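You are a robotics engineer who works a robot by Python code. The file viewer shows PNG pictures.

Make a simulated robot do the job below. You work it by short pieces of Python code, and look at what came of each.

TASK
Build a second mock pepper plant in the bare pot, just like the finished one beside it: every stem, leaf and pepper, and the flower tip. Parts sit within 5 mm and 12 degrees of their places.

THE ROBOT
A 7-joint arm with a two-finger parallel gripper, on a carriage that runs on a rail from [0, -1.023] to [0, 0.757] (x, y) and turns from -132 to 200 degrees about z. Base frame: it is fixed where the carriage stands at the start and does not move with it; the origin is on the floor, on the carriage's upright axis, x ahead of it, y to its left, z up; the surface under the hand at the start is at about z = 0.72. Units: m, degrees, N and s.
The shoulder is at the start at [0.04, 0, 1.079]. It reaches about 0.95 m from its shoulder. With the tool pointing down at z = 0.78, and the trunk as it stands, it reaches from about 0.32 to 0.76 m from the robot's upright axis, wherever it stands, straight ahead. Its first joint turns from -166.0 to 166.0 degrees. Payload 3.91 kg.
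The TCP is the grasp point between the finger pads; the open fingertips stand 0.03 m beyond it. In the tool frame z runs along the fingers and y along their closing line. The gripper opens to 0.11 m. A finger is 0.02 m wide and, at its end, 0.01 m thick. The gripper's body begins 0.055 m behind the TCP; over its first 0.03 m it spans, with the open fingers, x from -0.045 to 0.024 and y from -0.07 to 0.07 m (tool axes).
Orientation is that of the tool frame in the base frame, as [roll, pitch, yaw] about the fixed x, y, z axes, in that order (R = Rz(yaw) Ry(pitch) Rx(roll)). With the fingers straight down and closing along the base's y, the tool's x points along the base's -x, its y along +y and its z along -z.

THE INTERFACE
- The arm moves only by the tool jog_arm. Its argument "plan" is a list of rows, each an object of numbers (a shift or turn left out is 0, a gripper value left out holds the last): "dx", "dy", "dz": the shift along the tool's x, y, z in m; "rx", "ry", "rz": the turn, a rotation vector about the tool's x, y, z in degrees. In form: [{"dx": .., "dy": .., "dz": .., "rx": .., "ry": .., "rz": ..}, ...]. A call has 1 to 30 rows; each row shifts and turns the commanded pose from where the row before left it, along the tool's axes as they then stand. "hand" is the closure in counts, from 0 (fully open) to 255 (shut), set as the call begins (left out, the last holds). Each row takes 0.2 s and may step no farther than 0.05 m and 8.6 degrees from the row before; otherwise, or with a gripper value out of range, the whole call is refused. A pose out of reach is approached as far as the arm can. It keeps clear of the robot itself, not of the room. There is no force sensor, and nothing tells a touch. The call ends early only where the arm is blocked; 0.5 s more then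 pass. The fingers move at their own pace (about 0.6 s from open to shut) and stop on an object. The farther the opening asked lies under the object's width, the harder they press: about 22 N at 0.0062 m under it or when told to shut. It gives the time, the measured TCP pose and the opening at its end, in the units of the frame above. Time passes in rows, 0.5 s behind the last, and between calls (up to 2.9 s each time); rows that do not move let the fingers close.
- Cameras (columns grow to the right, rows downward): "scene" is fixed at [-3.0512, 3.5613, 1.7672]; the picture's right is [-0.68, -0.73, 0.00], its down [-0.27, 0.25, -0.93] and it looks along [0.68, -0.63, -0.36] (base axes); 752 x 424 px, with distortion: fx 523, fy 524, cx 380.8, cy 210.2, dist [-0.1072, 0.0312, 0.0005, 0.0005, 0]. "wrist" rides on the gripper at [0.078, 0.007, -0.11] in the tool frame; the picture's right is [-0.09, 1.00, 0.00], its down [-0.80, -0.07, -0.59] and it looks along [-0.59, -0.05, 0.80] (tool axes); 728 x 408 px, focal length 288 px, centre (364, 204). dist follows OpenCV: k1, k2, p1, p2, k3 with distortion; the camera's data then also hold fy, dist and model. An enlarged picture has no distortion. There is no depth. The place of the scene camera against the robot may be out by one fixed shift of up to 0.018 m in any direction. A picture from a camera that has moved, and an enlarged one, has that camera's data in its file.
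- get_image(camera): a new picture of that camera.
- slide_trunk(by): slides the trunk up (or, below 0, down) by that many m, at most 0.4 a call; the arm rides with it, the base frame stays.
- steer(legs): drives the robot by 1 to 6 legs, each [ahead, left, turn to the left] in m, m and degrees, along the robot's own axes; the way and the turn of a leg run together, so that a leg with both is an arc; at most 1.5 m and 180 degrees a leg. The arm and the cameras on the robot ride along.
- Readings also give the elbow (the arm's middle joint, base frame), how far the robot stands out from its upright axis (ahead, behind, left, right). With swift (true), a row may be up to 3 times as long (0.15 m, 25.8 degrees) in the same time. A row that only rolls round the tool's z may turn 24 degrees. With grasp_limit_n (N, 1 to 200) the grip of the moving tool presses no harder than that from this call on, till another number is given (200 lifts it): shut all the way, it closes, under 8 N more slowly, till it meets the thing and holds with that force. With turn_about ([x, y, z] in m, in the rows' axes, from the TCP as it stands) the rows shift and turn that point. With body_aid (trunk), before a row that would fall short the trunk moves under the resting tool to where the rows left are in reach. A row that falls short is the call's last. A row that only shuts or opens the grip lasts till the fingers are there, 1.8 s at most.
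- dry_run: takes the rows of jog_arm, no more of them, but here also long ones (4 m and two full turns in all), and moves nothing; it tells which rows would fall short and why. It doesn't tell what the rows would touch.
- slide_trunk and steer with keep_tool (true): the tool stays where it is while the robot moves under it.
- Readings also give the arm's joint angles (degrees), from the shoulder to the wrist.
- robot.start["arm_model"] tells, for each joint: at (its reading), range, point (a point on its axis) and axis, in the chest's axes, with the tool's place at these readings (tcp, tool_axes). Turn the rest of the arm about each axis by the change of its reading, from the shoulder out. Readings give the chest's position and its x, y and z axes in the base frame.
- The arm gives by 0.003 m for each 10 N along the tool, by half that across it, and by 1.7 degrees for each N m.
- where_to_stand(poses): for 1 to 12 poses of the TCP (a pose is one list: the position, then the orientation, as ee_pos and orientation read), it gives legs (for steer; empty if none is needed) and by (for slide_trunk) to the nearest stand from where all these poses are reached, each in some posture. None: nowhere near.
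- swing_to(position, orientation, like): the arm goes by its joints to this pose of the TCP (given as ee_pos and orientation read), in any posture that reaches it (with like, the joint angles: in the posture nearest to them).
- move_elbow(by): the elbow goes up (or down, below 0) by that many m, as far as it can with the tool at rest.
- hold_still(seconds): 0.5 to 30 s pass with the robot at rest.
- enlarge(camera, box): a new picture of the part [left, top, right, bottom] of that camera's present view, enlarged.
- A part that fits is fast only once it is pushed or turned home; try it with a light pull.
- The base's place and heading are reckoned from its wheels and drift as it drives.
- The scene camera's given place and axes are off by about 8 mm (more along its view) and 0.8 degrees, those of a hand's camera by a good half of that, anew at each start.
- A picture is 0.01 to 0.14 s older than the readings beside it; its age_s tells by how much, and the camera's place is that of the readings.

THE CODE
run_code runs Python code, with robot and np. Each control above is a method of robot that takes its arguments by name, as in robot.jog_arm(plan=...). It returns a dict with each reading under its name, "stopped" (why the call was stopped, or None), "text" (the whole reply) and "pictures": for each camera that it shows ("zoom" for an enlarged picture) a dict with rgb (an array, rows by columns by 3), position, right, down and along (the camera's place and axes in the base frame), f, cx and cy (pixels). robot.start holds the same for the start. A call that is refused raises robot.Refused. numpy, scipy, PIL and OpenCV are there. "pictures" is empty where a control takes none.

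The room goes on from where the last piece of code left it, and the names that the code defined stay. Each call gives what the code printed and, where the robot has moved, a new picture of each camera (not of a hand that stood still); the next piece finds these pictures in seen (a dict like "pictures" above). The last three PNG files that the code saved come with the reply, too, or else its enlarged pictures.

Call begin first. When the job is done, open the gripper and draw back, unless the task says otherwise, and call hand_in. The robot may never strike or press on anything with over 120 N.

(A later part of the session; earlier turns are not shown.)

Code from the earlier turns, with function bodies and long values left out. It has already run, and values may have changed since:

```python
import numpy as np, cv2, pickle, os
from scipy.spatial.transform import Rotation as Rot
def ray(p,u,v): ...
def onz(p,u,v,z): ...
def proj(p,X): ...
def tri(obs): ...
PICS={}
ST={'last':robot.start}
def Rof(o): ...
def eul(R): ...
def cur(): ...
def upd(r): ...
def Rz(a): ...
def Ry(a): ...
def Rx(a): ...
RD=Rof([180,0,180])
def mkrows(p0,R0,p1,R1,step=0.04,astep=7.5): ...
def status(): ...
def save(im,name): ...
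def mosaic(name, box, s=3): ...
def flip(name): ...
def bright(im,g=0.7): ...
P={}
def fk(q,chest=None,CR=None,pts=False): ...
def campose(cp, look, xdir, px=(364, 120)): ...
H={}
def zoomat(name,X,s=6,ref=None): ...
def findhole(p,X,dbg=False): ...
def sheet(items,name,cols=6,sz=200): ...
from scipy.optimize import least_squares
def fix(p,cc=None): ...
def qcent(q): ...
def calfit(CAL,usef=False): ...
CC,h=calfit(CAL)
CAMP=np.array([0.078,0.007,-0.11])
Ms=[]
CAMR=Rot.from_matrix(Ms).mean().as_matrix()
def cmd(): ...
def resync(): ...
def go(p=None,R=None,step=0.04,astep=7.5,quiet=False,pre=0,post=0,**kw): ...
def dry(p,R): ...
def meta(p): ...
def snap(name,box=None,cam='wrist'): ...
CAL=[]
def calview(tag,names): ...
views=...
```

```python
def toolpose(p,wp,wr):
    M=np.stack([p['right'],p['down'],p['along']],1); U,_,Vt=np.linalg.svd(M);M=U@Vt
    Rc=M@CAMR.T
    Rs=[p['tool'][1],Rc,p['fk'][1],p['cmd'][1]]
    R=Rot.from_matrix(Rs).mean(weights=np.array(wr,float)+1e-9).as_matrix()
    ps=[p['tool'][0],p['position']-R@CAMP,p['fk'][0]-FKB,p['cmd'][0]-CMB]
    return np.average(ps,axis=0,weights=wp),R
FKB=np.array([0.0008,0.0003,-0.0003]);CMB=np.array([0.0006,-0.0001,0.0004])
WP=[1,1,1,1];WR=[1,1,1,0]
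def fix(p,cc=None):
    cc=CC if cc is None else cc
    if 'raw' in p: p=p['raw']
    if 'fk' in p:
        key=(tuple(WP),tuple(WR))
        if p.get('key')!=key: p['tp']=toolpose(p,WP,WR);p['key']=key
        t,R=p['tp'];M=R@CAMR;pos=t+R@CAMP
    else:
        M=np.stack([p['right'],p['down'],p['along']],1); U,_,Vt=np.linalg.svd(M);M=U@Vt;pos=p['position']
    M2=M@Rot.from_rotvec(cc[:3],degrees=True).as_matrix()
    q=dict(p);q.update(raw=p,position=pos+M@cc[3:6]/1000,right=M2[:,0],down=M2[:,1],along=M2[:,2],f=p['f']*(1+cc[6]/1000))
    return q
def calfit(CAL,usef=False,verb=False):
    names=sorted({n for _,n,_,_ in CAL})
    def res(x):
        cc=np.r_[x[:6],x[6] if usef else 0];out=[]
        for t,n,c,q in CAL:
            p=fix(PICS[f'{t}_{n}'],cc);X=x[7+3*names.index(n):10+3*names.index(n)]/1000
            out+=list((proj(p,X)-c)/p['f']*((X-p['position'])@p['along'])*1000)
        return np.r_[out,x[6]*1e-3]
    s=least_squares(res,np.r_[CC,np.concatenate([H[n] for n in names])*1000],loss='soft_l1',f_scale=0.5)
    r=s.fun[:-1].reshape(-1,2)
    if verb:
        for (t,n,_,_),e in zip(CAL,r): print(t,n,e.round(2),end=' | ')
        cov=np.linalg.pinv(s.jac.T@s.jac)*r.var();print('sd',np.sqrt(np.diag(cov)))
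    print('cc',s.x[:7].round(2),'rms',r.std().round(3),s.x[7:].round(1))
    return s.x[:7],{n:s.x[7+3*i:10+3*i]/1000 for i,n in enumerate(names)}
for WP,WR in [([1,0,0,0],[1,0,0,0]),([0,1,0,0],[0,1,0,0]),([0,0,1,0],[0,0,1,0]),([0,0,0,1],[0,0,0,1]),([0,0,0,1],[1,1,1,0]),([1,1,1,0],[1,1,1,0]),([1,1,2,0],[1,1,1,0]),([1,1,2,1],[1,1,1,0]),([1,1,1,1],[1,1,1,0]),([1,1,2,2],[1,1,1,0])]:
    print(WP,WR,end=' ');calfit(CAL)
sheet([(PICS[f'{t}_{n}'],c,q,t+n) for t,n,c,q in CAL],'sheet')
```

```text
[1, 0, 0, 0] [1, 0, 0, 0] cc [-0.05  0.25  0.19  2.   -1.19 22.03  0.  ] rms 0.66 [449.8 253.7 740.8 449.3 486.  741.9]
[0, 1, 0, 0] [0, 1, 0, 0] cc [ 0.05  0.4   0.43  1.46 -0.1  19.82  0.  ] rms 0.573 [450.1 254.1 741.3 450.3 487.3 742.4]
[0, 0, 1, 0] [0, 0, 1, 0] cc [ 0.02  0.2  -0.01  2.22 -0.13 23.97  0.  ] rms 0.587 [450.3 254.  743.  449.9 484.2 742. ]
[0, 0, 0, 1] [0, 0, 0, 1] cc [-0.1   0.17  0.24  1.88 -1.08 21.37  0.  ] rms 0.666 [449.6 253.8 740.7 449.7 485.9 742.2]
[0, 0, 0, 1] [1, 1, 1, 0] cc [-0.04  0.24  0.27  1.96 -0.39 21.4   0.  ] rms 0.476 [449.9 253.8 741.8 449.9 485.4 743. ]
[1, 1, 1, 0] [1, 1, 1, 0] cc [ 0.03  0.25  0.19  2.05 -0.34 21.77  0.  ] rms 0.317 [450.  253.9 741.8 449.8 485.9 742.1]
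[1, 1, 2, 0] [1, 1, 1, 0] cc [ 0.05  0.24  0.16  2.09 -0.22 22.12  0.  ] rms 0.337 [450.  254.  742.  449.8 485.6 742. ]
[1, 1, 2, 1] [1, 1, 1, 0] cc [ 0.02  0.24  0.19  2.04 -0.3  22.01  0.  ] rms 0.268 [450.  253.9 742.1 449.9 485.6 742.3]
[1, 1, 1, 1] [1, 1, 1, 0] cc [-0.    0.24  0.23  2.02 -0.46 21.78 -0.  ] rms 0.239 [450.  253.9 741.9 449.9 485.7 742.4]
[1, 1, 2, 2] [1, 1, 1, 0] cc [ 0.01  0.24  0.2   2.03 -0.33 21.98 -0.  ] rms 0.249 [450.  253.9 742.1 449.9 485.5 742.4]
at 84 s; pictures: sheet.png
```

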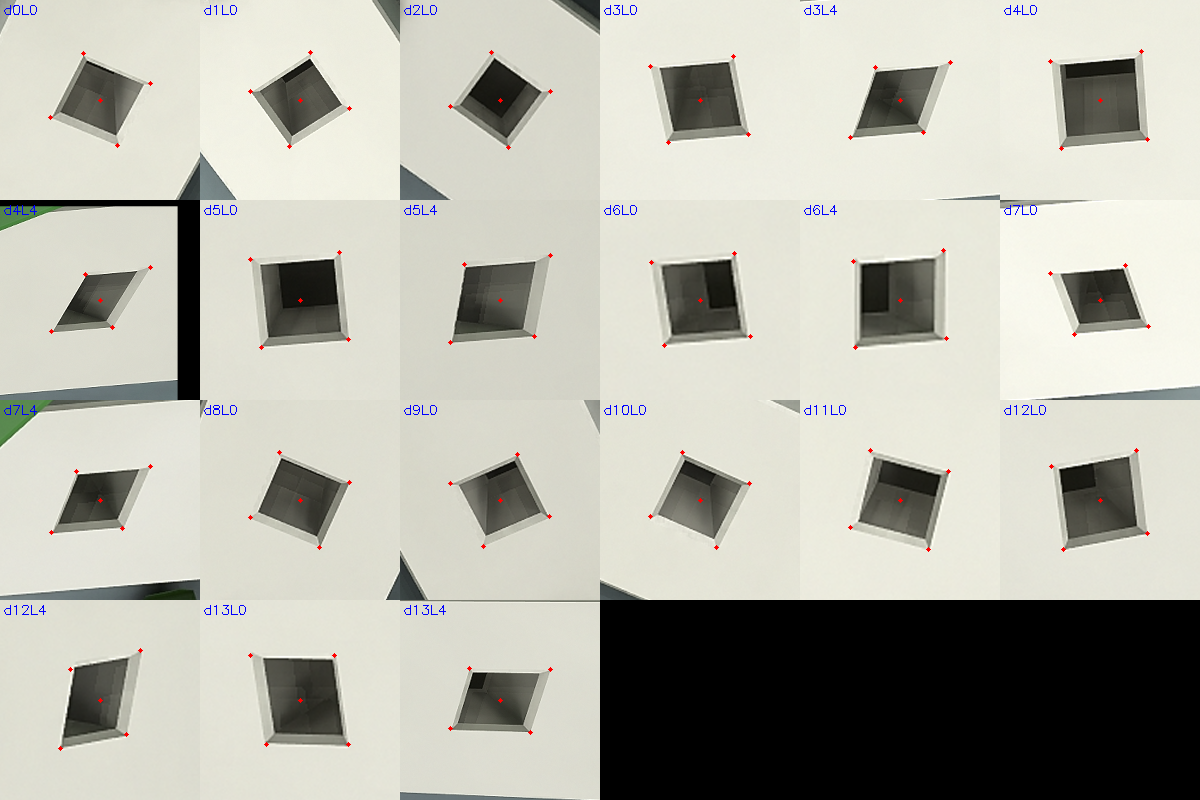

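```python
WP,WR=[1,1,1,1],[1,1,1,0]
CC,h=calfit(CAL);H.update(h)
TCP_=CAMP+CAMR@CC[3:6]/1000; TCR=CAMR@Rot.from_rotvec(CC[:3],degrees=True).as_matrix();print(TCP_)
fl=np.array([-1,-1,1,-1,-1,1,1])
m1,m2,m3=[fix(PICS[k],CC*fl) for k in('m1','m2','m3')];m4=fix(PICS['m4'])
obs={
'axis4':[(m1,471,141),(m2,444,188)],'axis3':[(m1,487,365),(m2,460,399),(m3,437,404)],'axis2':[(m2,472,598),(m3,453,607)],
'axis1':[(m1,518,775),(m2,489,783),(m3,469,797)],'axis0':[(m1,535,1022),(m2,505,1020),(m3,487,1033)],
'fl':[(m2,435,67),(m3,411,68),(m4,589,333)],
'4a':[(m1,372,126),(m2,394,178),(m3,434,177)],'4b':[(m1,554,116),(m2,485,164)],'4c':[(m1,598,143),(m2,550,190),(m3,491,193)],
'3L1':[(m1,408,334),(m2,356,379),(m3,318,397)],'3L2':[(m1,579,355),(m2,570,381),(m3,549,373)],'3Y':[(m2,501,431),(m3,529,424)],'3G':[(m2,427,386),(m3,357,402)],
'2L1':[(m1,405,588),(m2,421,622)],'2R':[(m1,617,594),(m3,549,582)],'2Y':[(m3,353,645),(m4,408,436)],
'1R1':[(m1,409,811),(m2,407,840),(m3,436,868)],'1L1':[(m2,570,803),(m3,576,781)],'1R2':[(m1,622,752),(m2,561,741)],'1L2':[(m1,476,706),(m2,416,735),(m3,364,764)],
't4a':[(m1,166,132),(m2,281,188),(m3,468,176)],'t4b':[(m1,671,103),(m2,541,151)],'t3L1':[(m1,294,316),(m2,195,370),(m3,112,412),(m4,347,38)],
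't3L2':[(m1,773,369),(m2,772,377),(m3,729,347),(m4,714,908)],'t2L1':[(m1,130,697),(m2,250,775),(m3,482,793)],'t2L2':[(m1,744,462),(m4,919,393)],
't1L1':[(m1,712,1014),(m2,807,920),(m4,486,922)],'t1L2':[(m3,146,751),(m4,510,191)],
'b3Y':[(m1,478,665),(m2,545,675),(m3,615,643)],'c3Y':[(m1,468,462),(m2,535,487),(m3,604,467),(m4,396,743)],'b4G':[(m1,690,340),(m3,540,355)],'c4G':[(m1,688,168),(m2,621,211),(m4,888,572)],
'b2Y':[(m1,335,747),(m2,298,804),(m3,287,873)],'c2Y':[(m3,277,705),(m4,338,380)],'b2R':[(m1,706,806),(m2,678,766),(m3,617,729)],'c2R':[(m1,705,632),(m2,667,617)],
'b1R':[(m1,337,1024),(m2,350,1080)],'c1R':[(m1,326,860),(m2,344,912),(m3,408,957)],'b3G':[(m2,418,532),(m3,318,563)],'c1R2':[(m2,608,736),(m4,678,563)],'b1R2':[(m2,618,870),(m3,527,856)]}
for k,o in obs.items(): P[k]=tri(o)[0]
c=np.mean([P[f'axis{i}'][:2] for i in range(5)],0);print(c)
for k,o in obs.items():
    d=P[k][:2]-c
    print(k,P[k],tri(o)[1],'r',round(np.hypot(d[0],d[1])*1000,1),'az',round(np.degrees(np.arctan2(d[1],d[0])),1))
MODC=c
def snap(name,box=None,cam='wrist'):
    if box is None: p=robot.get_image(camera=cam)['pictures'][cam]
    else: p=robot.enlarge(camera=cam,box=[int(b) for b in box])['pictures']['zoom']
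    p=dict(p); meta(p)
    if cam=='wrist': p=fix(p)
    PICS[name]=p
    return p
_mos=mosaic
def mos(name,box,s=3):
    q=_mos(name,box,s);meta(q);PICS[name]=fix(q);return PICS[name]
def px(X,pose=None):
    pt,Rt=cmd() if pose is None else pose
    d=(np.array(X)-pt-Rt@TCP_)@(Rt@TCR); return np.array([364+288.2*d[...,0]/d[...,2],204+288.2*d[...,1]/d[...,2]]).T
def zoomat(name,X,s=6):
    u,v=px(X);w=int(round(728/s));h=int(round(408/s))
    if not(0<u<728 and 0<v<408): return None
    l=int(np.clip(u-w/2,0,728-w));t=int(np.clip(v-h/2,0,408-h))
    return snap(name,[l,t,l+w,t+h])
go([0.45,0.2,0.98],RD)
go([0.60,0.03,0.93],Ry(10)@RD,post=2)
a=zoomat('pot1',[0.61,0.04,0.775],4);save(bright(a),'a')
go([0.53,0.08,0.89],Rz(-20)@RD,post=2)
a=zoomat('pot2',[0.61,0.04,0.775],4);save(bright(a),'b')
```

```text
cc [-0.    0.24  0.23  2.02 -0.46 21.78 -0.  ] rms 0.239 [450.  253.9 741.9 449.9 485.7 742.4]
[ 0.0653  0.0079 -0.0922]
[ 0.7376 -0.3237]
axis4 [ 0.736  -0.323   1.1856] [0.4, 0.4] r 1.7 az 157.7
axis3 [ 0.7379 -0.3241  1.0939] [0.5, 0.9, 0.5] r 0.6 az -59.1
axis2 [ 0.7383 -0.3234  1.0027] [0.8, 0.8] r 0.7 az 20.1
axis1 [ 0.7379 -0.3242  0.9119] [0.7, 1.8, 1.1] r 0.6 az -67.9
axis0 [ 0.7381 -0.3235  0.7918] [0.6, 0.7, 0.2] r 0.5 az 18.3
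fl [ 0.7374 -0.3232  1.2357] [1.1, 0.5, 0.7] r 0.5 az 121.5
4a [ 0.7231 -0.2768  1.193 ] [0.7, 1.0, 1.0] r 49.1 az 107.3
4b [ 0.7498 -0.3703  1.1932] [0.2, 0.2] r 48.2 az -75.3
4c [ 0.7141 -0.3688  1.1805] [0.3, 0.5, 0.6] r 50.9 az -117.6
3L1 [ 0.7859 -0.3103  1.1025] [0.5, 0.7, 0.6] r 50.1 az 15.4
3L2 [ 0.6903 -0.3396  1.1022] [0.4, 0.9, 0.6] r 49.9 az -161.4
3Y [ 0.6966 -0.2992  1.0903] [0.7, 0.7] r 47.8 az 149.3
3G [ 0.781  -0.3533  1.0897] [0.6, 0.6] r 52.6 az -34.4
2L1 [ 0.7244 -0.2738  1.0148] [0.4, 0.4] r 51.6 az 104.9
2R [ 0.6982 -0.3549  0.9995] [0.0, 0.0] r 50.3 az -141.7
2Y [ 0.7754 -0.2896  1.0007] [0.2, 0.2] r 50.8 az 42.0
1R1 [ 0.7447 -0.2752  0.9098] [1.2, 1.4, 0.3] r 49.0 az 81.7
1L1 [ 0.6886 -0.3185  0.9224] [0.5, 0.5] r 49.4 az 174.1
1R2 [ 0.73  -0.373  0.911] [1.5, 1.5] r 49.9 az -98.8
1L2 [ 0.7861 -0.3294  0.9221] [1.3, 0.9, 1.7] r 48.8 az -6.8
t4a [ 0.6984 -0.1968  1.1952] [0.7, 1.0, 0.8] r 132.8 az 107.2
t4b [ 0.7728 -0.4489  1.1957] [0.0, 0.0] r 130.1 az -74.3
t3L1 [ 0.8654 -0.2844  1.106 ] [0.6, 1.0, 0.7, 0.7] r 133.6 az 17.1
t3L2 [ 0.6103 -0.3634  1.105 ] [1.0, 0.6, 0.9, 1.0] r 133.4 az -162.7
t2L1 [ 0.7036 -0.165   1.0114] [0.3, 0.5, 0.2] r 162.3 az 102.1
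t2L2 [ 0.7725 -0.4827  1.0122] [0.7, 0.7] r 162.8 az -77.6
t1L1 [ 0.5767 -0.3021  0.921 ] [0.9, 1.1, 1.0] r 162.4 az 172.4
t1L2 [ 0.8995 -0.3457  0.9214] [0.1, 0.1] r 163.3 az -7.8
b3Y [ 0.6657 -0.2755  1.0058] [0.7, 0.2, 0.6] r 86.6 az 146.2
c3Y [ 0.6659 -0.2771  1.078 ] [0.3, 0.7, 0.8, 0.5] r 85.5 az 147.1
b4G [ 0.6996 -0.3985  1.098 ] [0.1, 0.1] r 84.0 az -117.0
c4G [ 0.6961 -0.3985  1.1683] [0.3, 0.2, 0.5] r 85.6 az -119.0
b2Y [ 0.8036 -0.2653  0.9138] [1.5, 2.2, 1.1] r 88.1 az 41.5
c2Y [ 0.802  -0.2653  0.9872] [0.4, 0.4] r 86.9 az 42.2
b2R [ 0.6702 -0.3755  0.9147] [2.1, 2.7, 1.4] r 85.0 az -142.5
c2R [ 0.6701 -0.3769  0.9875] [0.1, 0.1] r 86.0 az -141.7
b1R [ 0.752  -0.2369  0.8211] [0.4, 0.4] r 87.9 az 80.6
c1R [ 0.7501 -0.2395  0.8972] [0.8, 1.2, 0.5] r 85.1 az 81.6
b3G [ 0.8132 -0.3738  1.0049] [0.6, 0.6] r 90.7 az -33.5
c1R2 [ 0.7276 -0.4092  0.8981] [0.9, 0.9] r 86.1 az -96.7
b1R2 [ 0.7252 -0.4092  0.8236] [0.0, 0.0] r 86.5 az -98.3
go err mm [-0.7 -0.9 -0.9] deg 0.4 w 0.1099 q [-51.0, 24.8, -30.4, 113.9, 17.4, 45.7, 10.3]
go err mm [-0.1 -0.7  1.3] deg 0.16 w 0.1099 q [-20.8, 47.1, -28.0, 84.7, 22.3, 64.1, -12.8]
go err mm [-1.7 -0.2  0.1] deg 0.47 w 0.1099 q [-33.9, 40.3, -31.6, 108.3, 31.4, 39.9, 4.0]
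at 88 s; pictures: scene, wrist, a.png, b.png
```

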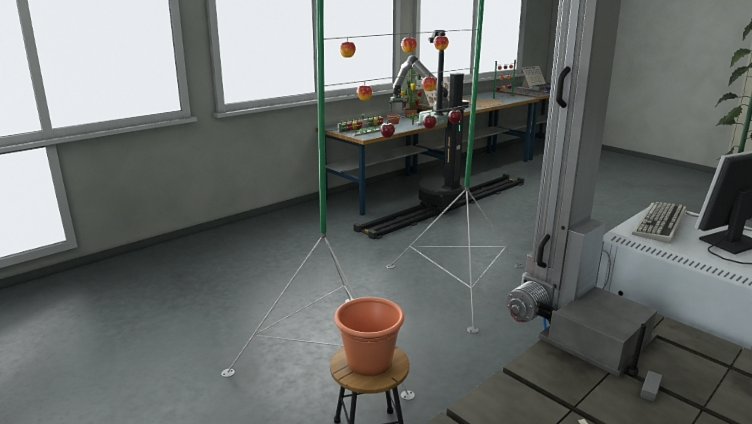

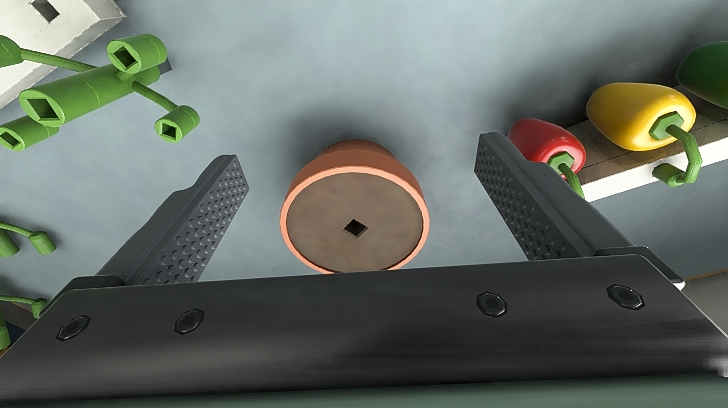

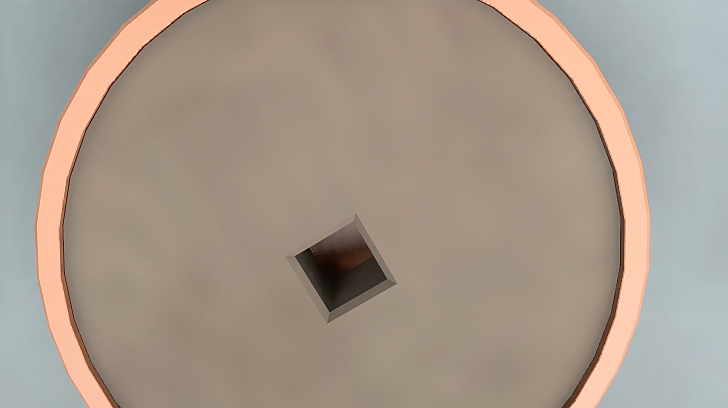

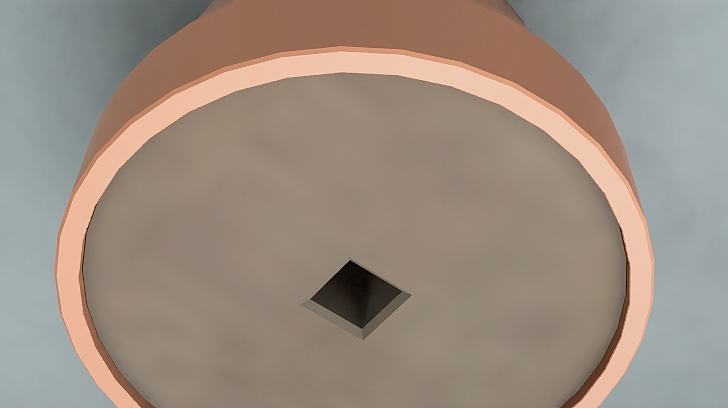

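```python
a,b=PICS['pot1'],PICS['pot2']
ca=[(356,214),(397,283),(328,324),(285,256)];cb=[(350,260),(412,295),(363,341),(300,305)]
def sq(pts):
    pts=np.array(pts);c=pts.mean(0);d=pts-c
    ang=np.degrees(np.angle(np.sum(np.exp(4j*np.arctan2(d[:,1],d[:,0]))))/4)+45
    ang=(ang+45)%90-45
    return c,round(float(ang),1),round(float(np.linalg.norm(d[:,:2],axis=1).mean()*1414.2),2)
X=[tri([(a,*u),(b,*v)]) for u,v in zip(ca,cb)];print(X);print(sq([x[0] for x in X]))
print(sq([onz(a,*u,0.792) for u in ca]),sq([onz(b,*u,0.792) for u in cb]))
go([0.50,0.05,0.96],Ry(10)@RD)
go([0.45,-0.05,0.96],Ry(12)@RD,post=2)
a=mos('sc1',[220,20,520,250],4);save(bright(a,0.85),'a')
go([0.36,-0.05,0.95],Ry(-5)@RD,post=2)
a=mos('sc2',[220,20,520,260],4);save(bright(a,0.85),'b')
```

```text
[(array([0.607 , 0.0367, 0.7956]), [0.1, 0.1]), (array([0.6224, 0.0441, 0.7946]), [0.1, 0.1]), (array([0.63  , 0.0286, 0.7948]), [0.2, 0.2]), (array([0.6145, 0.021 , 0.7947]), [0.2, 0.2])]
(array([0.6185, 0.0326, 0.7949]), 25.9, 17.27)
(array([0.6193, 0.0326, 0.792 ]), 26.2, 17.4) (array([0.6207, 0.0313, 0.792 ]), 25.8, 17.27)
go err mm [-0.8  0.5 -0.2] deg 0.28 w 0.1099 q [-29.7, 32.6, -30.7, 106.5, 19.6, 56.5, -11.0]
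go err mm [0.  1.2 0. ] deg 0.2 w 0.1099 q [-22.0, 28.5, -34.6, 114.9, 16.6, 54.4, -22.3]
go err mm [ 0.7 -0.6  0.5] deg 0.29 w 0.1099 q [-24.6, 10.8, -35.8, 141.6, 16.5, 25.5, -25.4]
at 92 s; pictures: scene, wrist, a.png, b.png
```

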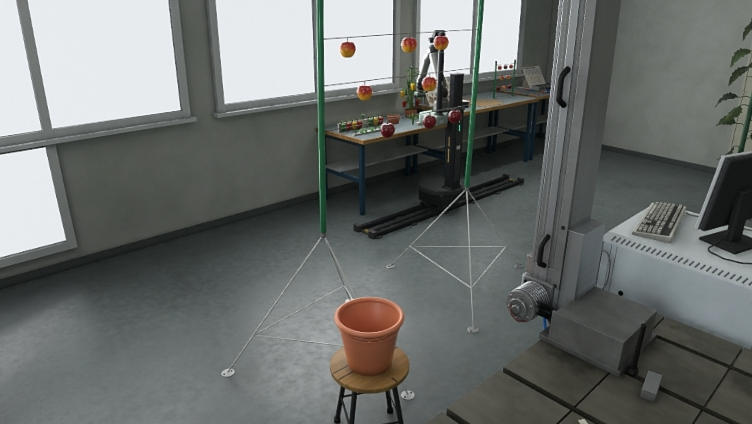

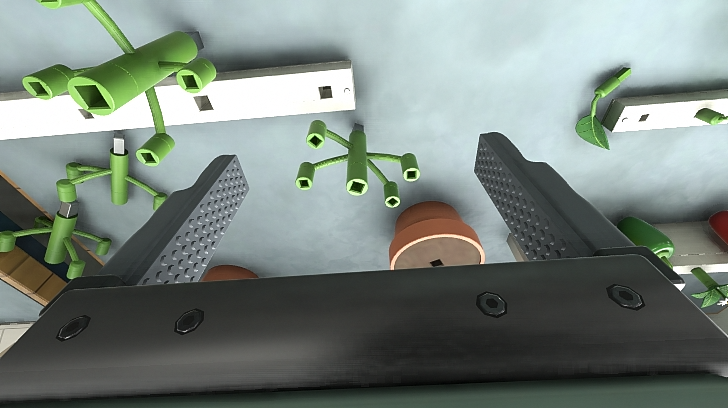

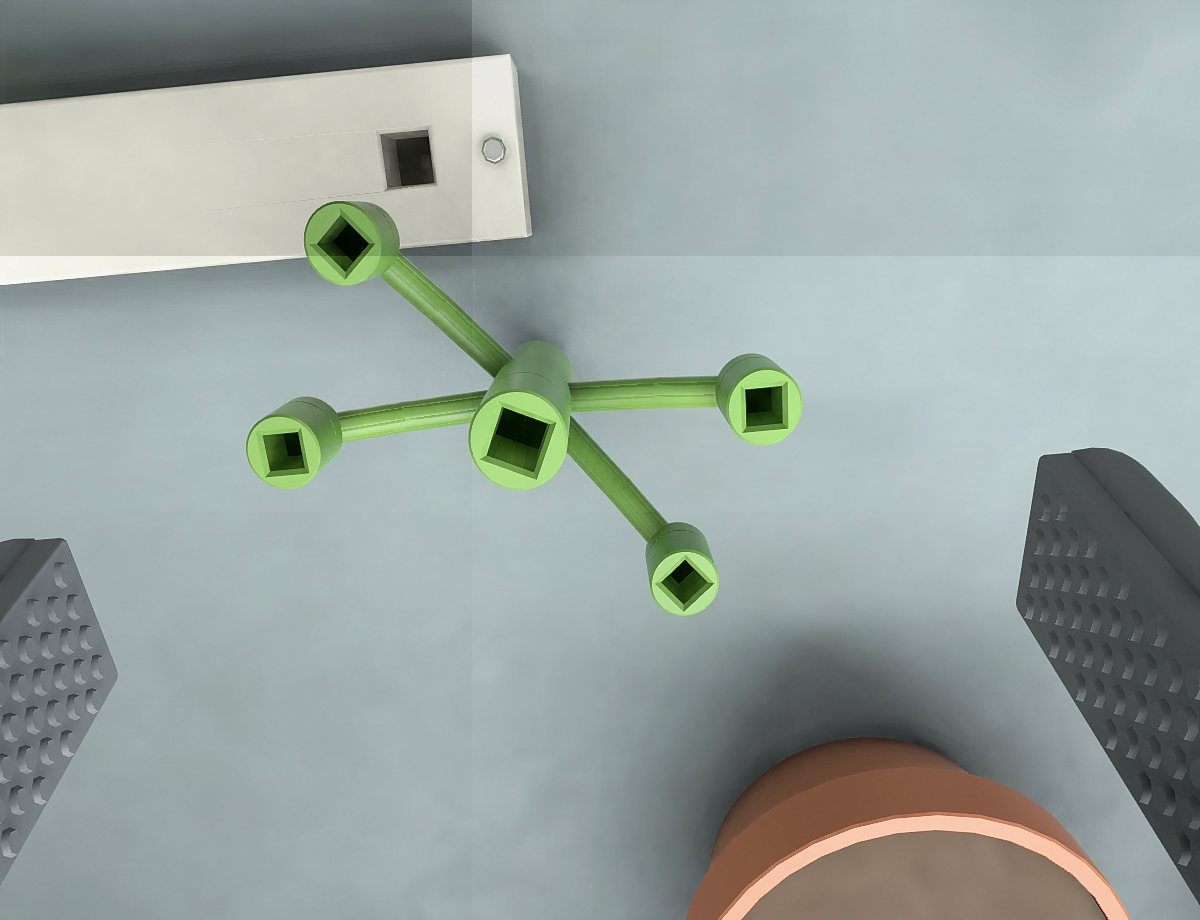

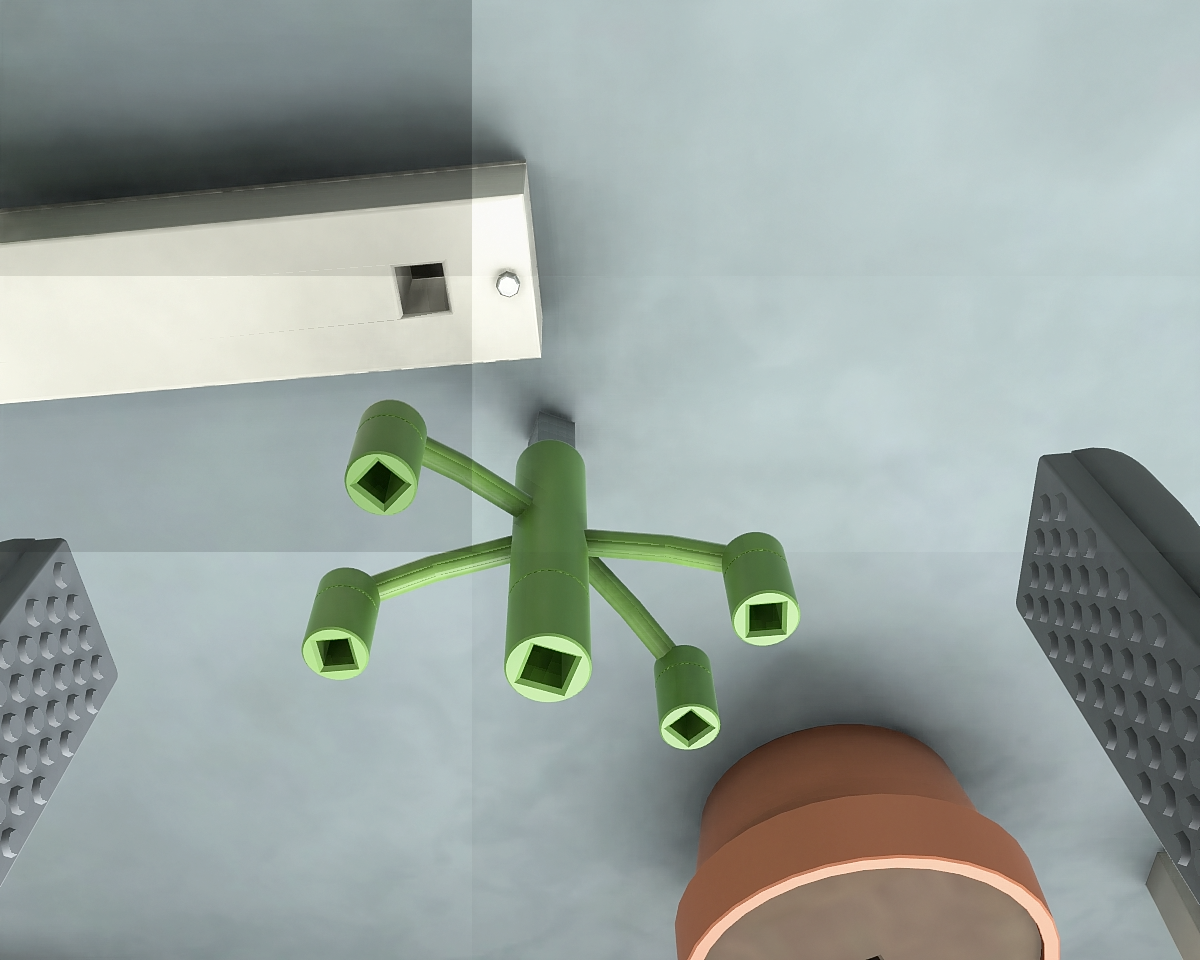

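```python
a,b=PICS['sc1'],PICS['sc2']
o={'top':((519,440),(548,668)),'a1':((345,243),(381,483)),'a2':((285,452),(336,653)),'a3':((766,407),(766,619)),'a4':((684,583),(690,726))}
S3={k:tri([(a,*u),(b,*v)]) for k,(u,v) in o.items()}
def polar(S):
    for k,(X,e) in S.items():
        d=X-S['top'][0];print(k,X,e,'r',round(np.hypot(d[0],d[1])*1000,1),'az',round(np.degrees(np.arctan2(d[1],d[0])),1),'dz',round(d[2]*1000,1))
polar(S3)
zt=S3['top'][0][2]
print(sq([onz(a,*u,zt) for u in[(500,402),(557,423),(537,479),(479,458)]]))
print(sq([onz(a,*u,S3['a2'][0][2]) for u in[(262,433),(301,430),(309,472),(268,476)]]))
print('dia',np.linalg.norm(onz(a,469,438,zt)-onz(a,568,440,zt)),np.linalg.norm(onz(a,247,450,S3['a2'][0][2])-onz(a,322,452,S3['a2'][0][2])))
print('pegfoot',onz(b,541,409,0.72),onz(b,575,422,0.72))
go([0.36,-0.19,1.0],Ry(10)@RD,post=2)
a=mos('sd1',[200,0,520,250],3);save(bright(a,0.85),'a')
go([0.40,-0.24,1.0],Rz(-45)@Ry(35)@RD,post=2)
a=mos('sd2',[200,0,520,260],3);save(bright(a,0.85),'b')
```

```text
top [ 0.4443 -0.0596  0.8336] [0.2, 0.2] r 0.0 az 0.0 dz 0.0
a1 [ 0.4063 -0.0919  0.8137] [0.3, 0.3] r 49.9 az -139.7 dz -19.9
a2 [ 0.4448 -0.1094  0.8214] [0.1, 0.1] r 49.8 az -89.4 dz -12.1
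a3 [ 0.444  -0.0097  0.8218] [0.2, 0.2] r 50.0 az 90.4 dz -11.7
a4 [ 0.4825 -0.0272  0.8129] [0.0, 0.0] r 50.1 az 40.3 dz -20.6
(array([ 0.4445, -0.0596,  0.8336]), -25.5, 11.8)
(array([ 0.445 , -0.1093,  0.8214]), -0.6, 8.63)
dia 0.01947444759282042 0.015634757041452733
pegfoot [ 0.437 -0.062  0.72 ] [ 0.442  -0.0525  0.72  ]
go err mm [-1.5  0.6 -0.2] deg 0.28 w 0.1099 q [-10.9, 18.5, -44.5, 123.0, 9.5, 52.3, -39.6]
go err mm [-0.3  1.8  1.1] deg 0.22 w 0.1099 q [5.1, 42.6, -44.6, 95.3, 25.0, 90.4, -14.1]
at 95 s; pictures: scene, wrist, a.png, b.png
```

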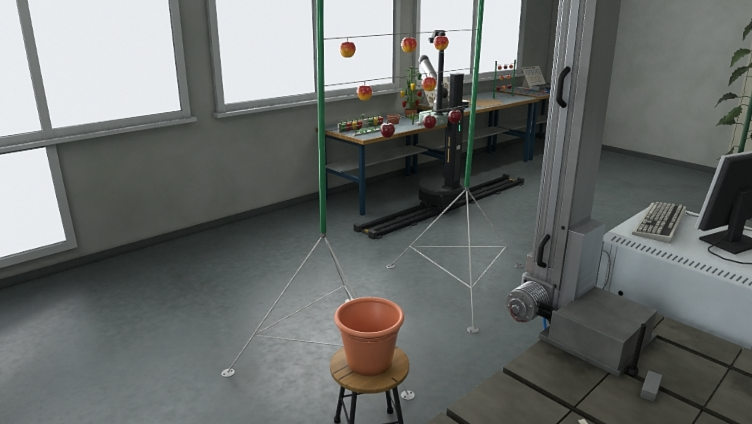

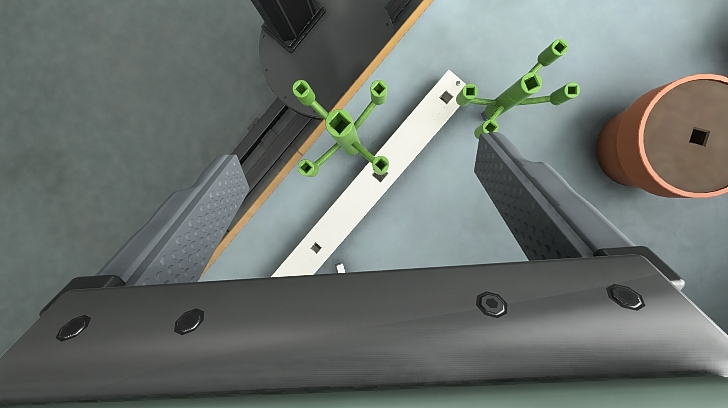

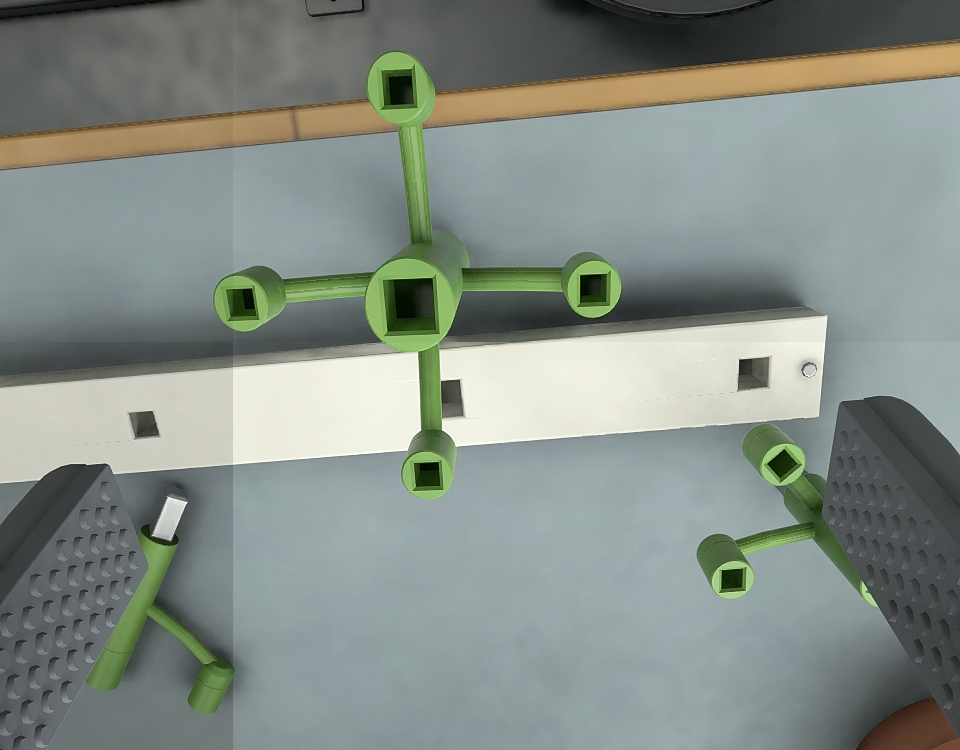

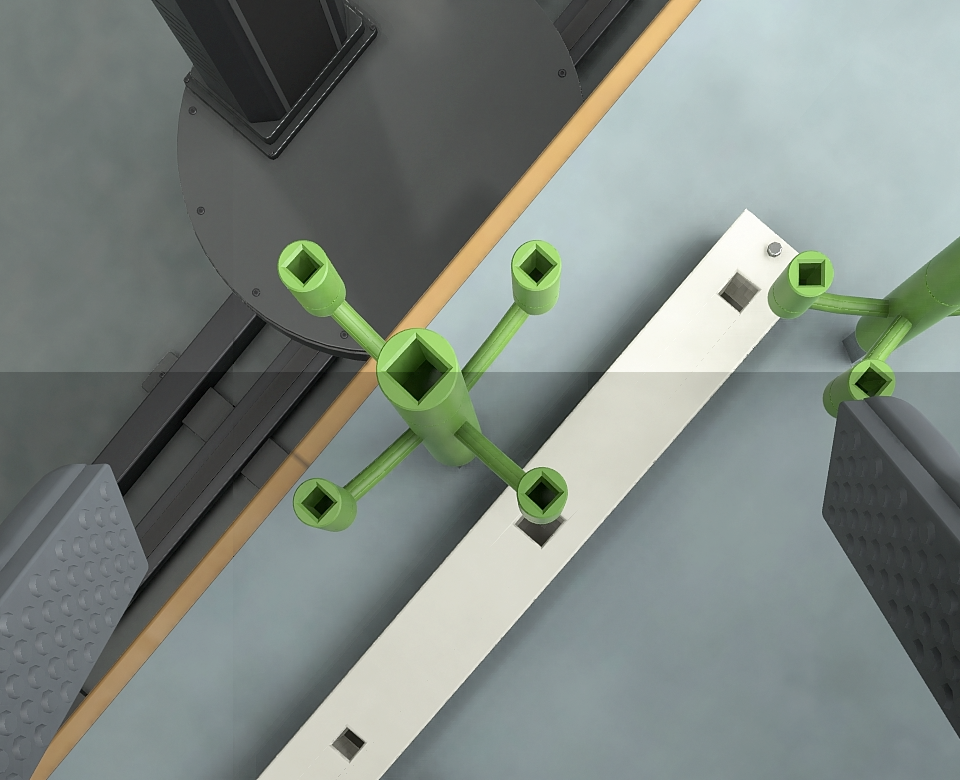

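```python
a,b=PICS['sd1'],PICS['sd2']
o={'top':((411,305),(417,369)),'a1':((398,88),(301,264)),'a2':((242,303),(317,502)),'a3':((594,289),(536,264)),'a4':((427,475),(543,494))}
S1={k:tri([(a,*u),(b,*v)]) for k,(u,v) in o.items()}
polar(S1)
zt=S1['top'][0][2]
print(sq([onz(a,*u,zt) for u in[(382,276),(437,275),(440,333),(386,335)]]))
print(sq([onz(b,*u,zt) for u in[(416,333),(452,368),(418,404),(382,369)]]))
print('dia',np.linalg.norm(onz(a,365,303,zt)-onz(a,456,305,zt)))
H['S1'],e=tri([(a,144,424),(b,348,744)]);print(H['S1'],e)
H['S3'],e=tri([(a,754,373),(b,739,290)]);print(H['S3'],e)
print(sq([onz(b,*u,H['S1'][2]) for u in[(348,727),(366,743),(349,761),(332,744)]]),sq([onz(b,*u,H['S3'][2]) for u in[(738,269),(761,288),(741,312),(718,292)]]))
go([0.42,-0.30,0.97],Rz(-20)@Ry(10)@RD)
go([0.45,-0.38,0.90],Ry(12)@RD,post=2)
a=mos('sl1',[100,0,520,260],3);save(bright(a,0.85),'a')
```

```text
top [ 0.3383 -0.2074  0.863 ] [0.2, 0.2] r 0.0 az 0.0 dz 0.0
a1 [ 0.2888 -0.2052  0.8537] [0.1, 0.1] r 49.6 az 177.5 dz -9.3
a2 [ 0.336  -0.2572  0.8435] [0.2, 0.2] r 49.9 az -92.6 dz -19.5
a3 [ 0.3406 -0.1577  0.8444] [0.3, 0.3] r 49.8 az 87.3 dz -18.6
a4 [ 0.3886 -0.21    0.8502] [0.3, 0.3] r 50.4 az -3.0 dz -12.8
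(array([ 0.3383, -0.2075,  0.863 ]), -3.5, 14.44)
(array([ 0.3383, -0.2071,  0.863 ]), -3.4, 14.37)
dia 0.023836621044665624
[ 0.389  -0.3359  0.7478] [0.3, 0.3]
[ 0.389  -0.0859  0.7492] [0.7, 0.7]
(array([ 0.3893, -0.3354,  0.7478]), -2.4, 10.39) (array([ 0.3895, -0.0852,  0.7492]), 0.2, 12.42)
go err mm [0.4 0.4 0.6] deg 0.14 w 0.1099 q [5.7, 37.6, -42.7, 101.7, 23.7, 60.7, -37.8]
go err mm [-0.9 -0.2  0.9] deg 0.37 w 0.1099 q [17.7, 51.0, -34.5, 86.6, 21.2, 58.9, -56.1]
at 98 s; pictures: scene, wrist, a.png
```

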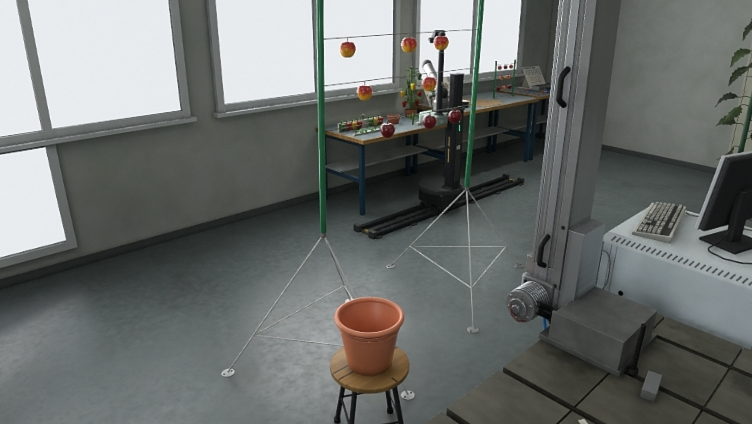

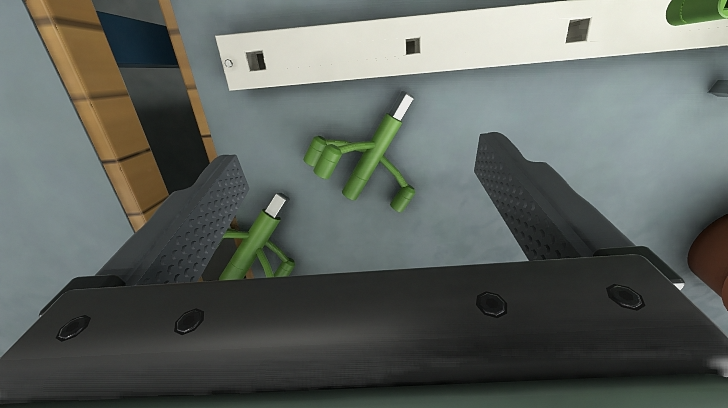

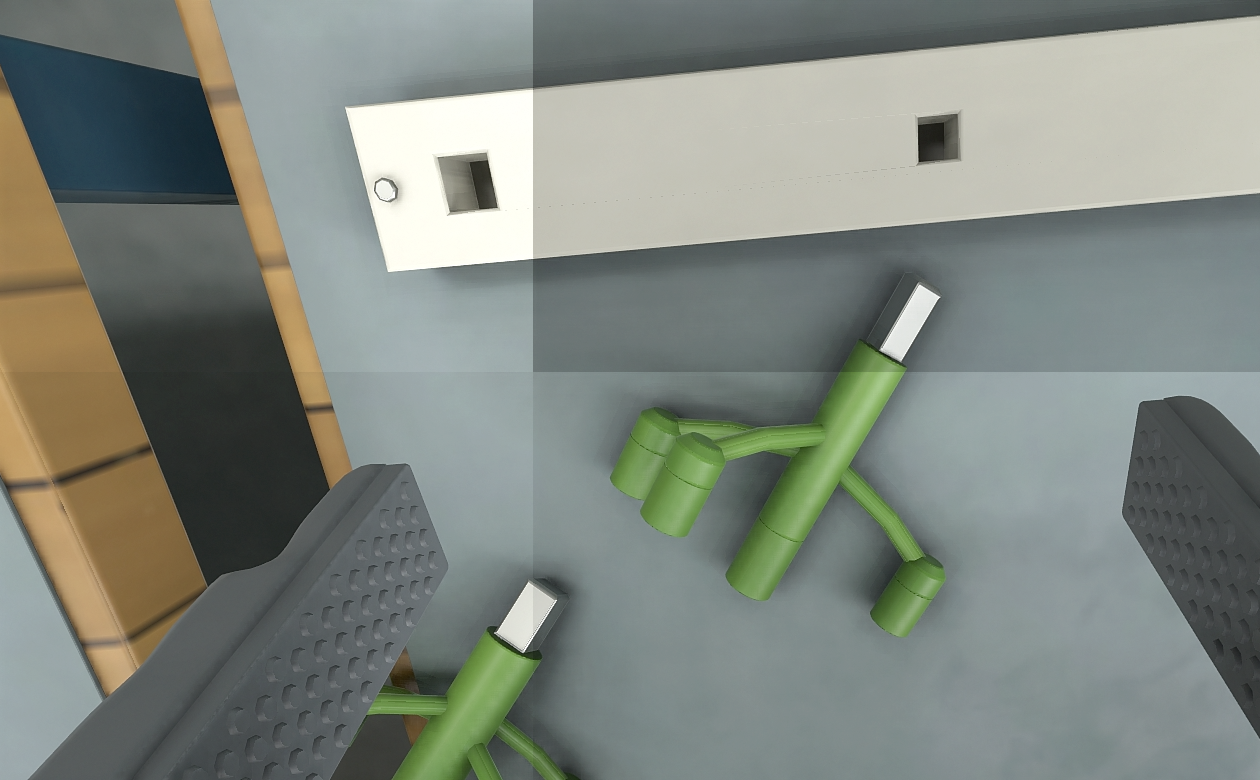

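```python
go([0.40,-0.25,0.98],Rz(-30)@RD)
def hand(c,n=4,**kw):
    r=upd(robot.jog_arm(plan=[dict(dx=0.)]*n,hand=int(c),**kw));return r['gripper_width']
ims=[]
for c in (64,128,200,240):
    w=hand(c);print(c,w)
    if c in(128,240):
        a=snap(f'f{c}',[270,100,452,202]);save(bright(a),f'f{c}')
print(hand(255));a=snap('f255',[270,100,452,202]);save(bright(a),'f255')
print(hand(150))
```

```text
go err mm [-0.9 -0.1  0.4] deg 0.25 w 0.1099 q [-3.3, 26.6, -46.0, 117.3, 26.1, 46.5, -28.0]
64 0.0818
128 0.0546
200 0.0238
240 0.006
0.0002
0.0455
at 107 s; pictures: scene, wrist, f128.png, f240.png, f255.png
```

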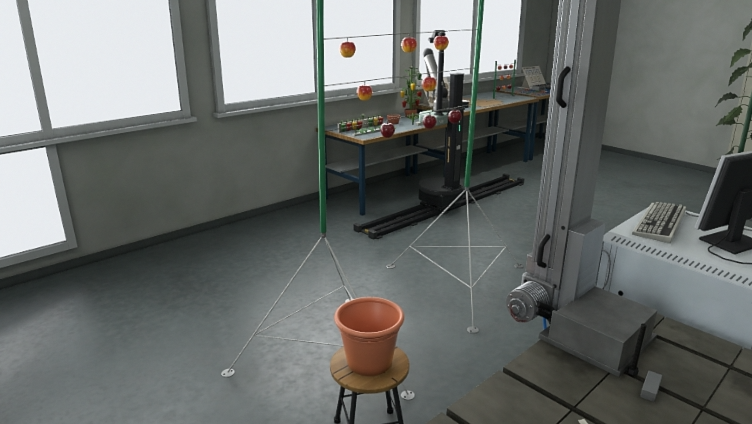

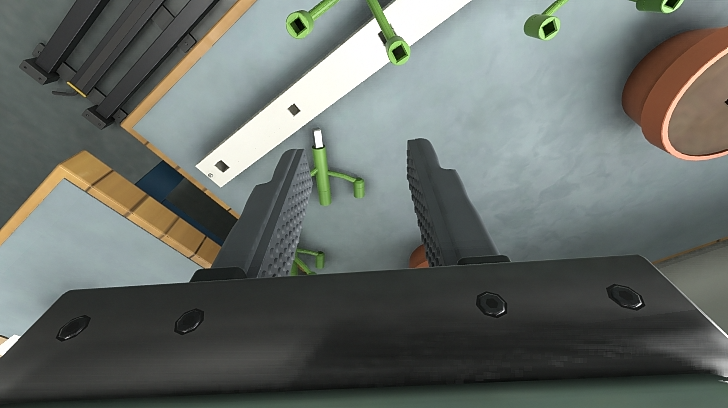

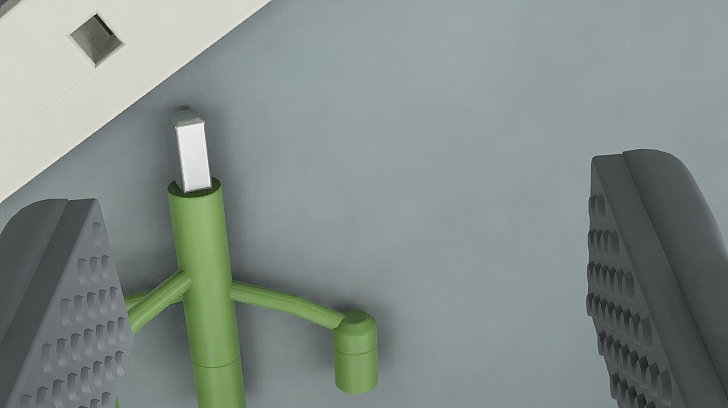

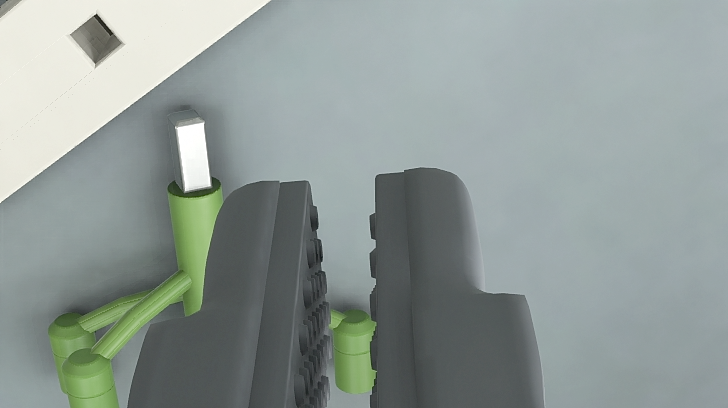

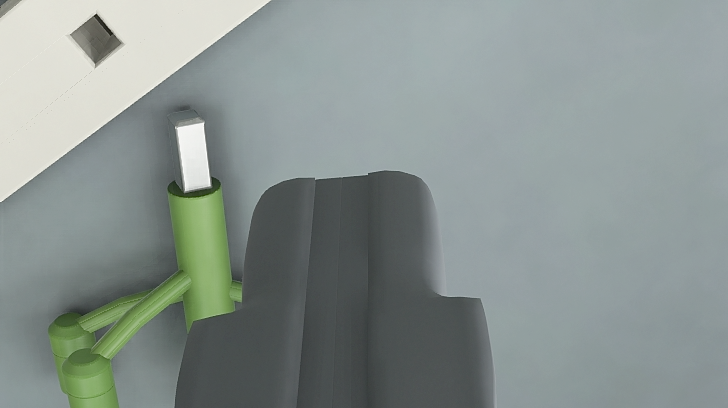

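```python
def tray(p,u,v):
    d=TCR@np.array([(u-p['cx'])/p['f'],(v-p['cy'])/p['f'],1]);return TCP_,d/np.linalg.norm(d)
def tproj(p,X):
    d=(np.array(X,float)-TCP_)@TCR;return np.stack([p['cx']+p['f']*d[...,0]/d[...,2],p['cy']+p['f']*d[...,1]/d[...,2]],-1)
def tplane(p,u,v,ax,val):
    o,d=tray(p,u,v);return o+d*(val-o[ax])/d[ax]
def fingers(obs):
    def res(x):
        return np.concatenate([tproj(p,np.array([x[0],s*w/2+x[1],x[2]])/1000)-[u,v] for p,s,w,u,v in obs])
    s=least_squares(res,[5,0,30]);print(s.x,s.fun.round(1))
f1,f2,f3=PICS['f128'],PICS['f240'],PICS['f255']
sc=PICS['sc1']
fingers([(f1,-1,54.8,97,199),(f1,1,54.8,592,156),(f2,-1,6.4,309,181),(f2,1,6.4,376,175),(f3,1,0,342,177),(sc,-1,110,64,539),(sc,1,110,1040,457)])
fingers([(sc,-1,110,118,675),(sc,1,110,1017,606)])
for u,v in((243,309),(190,321),(441,296),(481,298),(427,187),(497,400)): print(tplane(f3,u,v,0,0.008)*1000)
def cnt(w): return int(round(255*(1-w/0.11)))
```

```text
[10.6608  0.061  27.1876] [ 3.6 -0.4 -3.3  1.   4.7 -0.6 -5.3  0.6  0.2  1.  -1.9 -0.1  2.1 -1.5]
[-8.4621  0.1024 27.6701] [ 0.1  1.1 -0.1 -1.1]
[ 8.     -9.5988  4.8817]
[  8.     -14.6645   3.4129]
[8.     9.7798 4.3423]
[ 8.     13.5698  3.3733]
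[ 8.      9.4497 28.6804]
[  8.      13.5782 -13.4062]
at 107 s; pictures: none, as the robot has not moved
```

```python
def circ(c,r,R=np.eye(3),n=40):
    a=np.linspace(0,2*np.pi,n+1);return np.array(c)+np.c_[r*np.cos(a),r*np.sin(a),0*a]@R.T
def sqr(c,s,R=np.eye(3)):
    return np.array(c)+(np.array([[1,1,0],[-1,1,0],[-1,-1,0],[1,-1,0],[1,1,0]])*s/2)@R.T
def draw(p,lines,name=None,tool=(),g=0.8,im=None,col=(255,0,0),tcol=(255,0,255)):
    im=bright(p,g).copy() if im is None else im
    for L,f_,c in [(L,proj,col) for L in lines]+[(L,tproj,tcol) for L in tool]:
        uv=f_(p,np.array(L))-0.5
        cv2.polylines(im,[np.round(uv*16).astype(np.int32)],False,c,1,cv2.LINE_AA,4)
    if name: save(im,name)
    return im
t1=np.array([0.3383,-0.2074,0.863]);Rg=Rz(-48)@RD
print(dry(t1,Rg))
go(t1+[0,0,0.06],Rg)
go(t1+[0,0,0.035],Rg,step=0.02,post=2)
a=zoomat('x',t1,4);draw(a,[circ(t1,0.012),sqr(t1,0.0144,Rz(-3))],'a')
```

```text
every row is in reach
go err mm [-0.2  0.3 -1.1] deg 0.3 w 0.0455 q [-6.4, 25.9, -46.9, 132.8, 34.9, 33.7, -19.7]
go err mm [ 0.4 -0.3  0.4] deg 0.3 w 0.0455 q [-2.3, 28.9, -42.1, 133.2, 39.4, 30.5, -23.6]
at 109 s; pictures: scene, wrist, a.png
```

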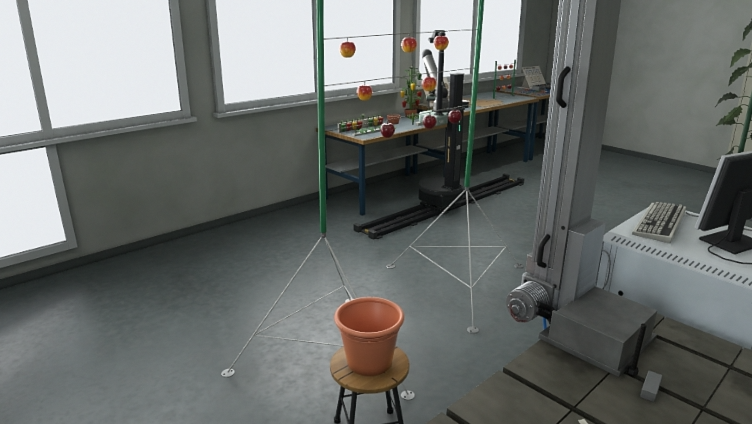

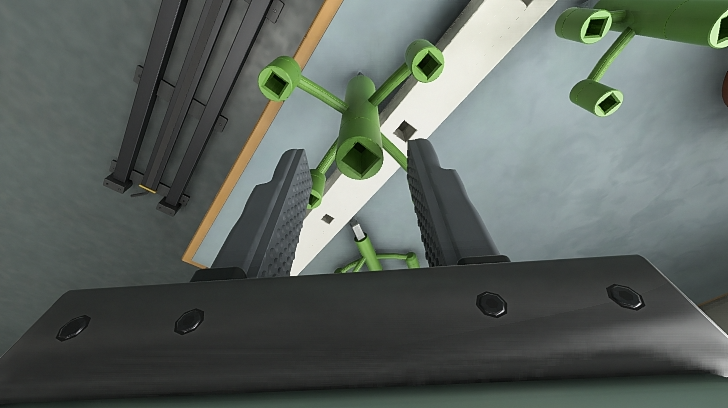

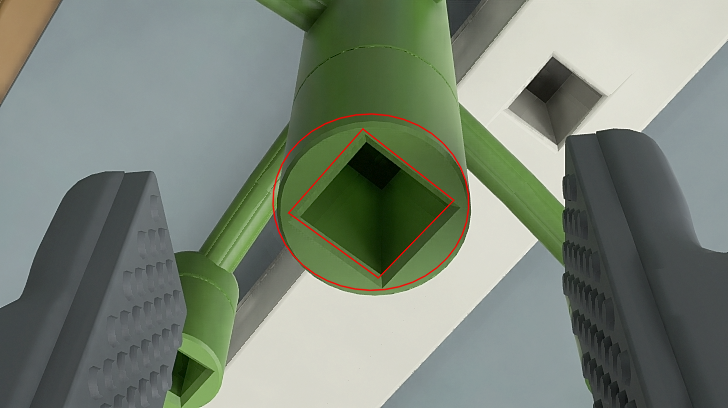

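```python
go(t1+[0,0,0.002],Rg,step=0.01,post=2)
print(hand(cnt(0.029)))
pre=mos('pre',[240,40,482,270],3)
print(hand(255,6))
post=mos('post',[240,40,482,270],3)
go(t1+[0,0,0.06],Rg,step=0.01,post=1)
lift=mos('lift',[240,40,482,270],3)
save(np.hstack([bright(pre,.8),bright(lift,.8)]),'a')
```

```text
go err mm [ 0.8 -0.2 -0.2] deg 0.3 w 0.0455 q [3.3, 32.7, -35.5, 133.4, 45.4, 26.0, -28.9]
0.0284
0.0229
go err mm [-1.   0.3 -0.3] deg 0.3 w 0.0229 q [-6.7, 26.0, -47.1, 132.9, 35.1, 33.8, -19.9]
at 115 s; pictures: scene, wrist, a.png
```

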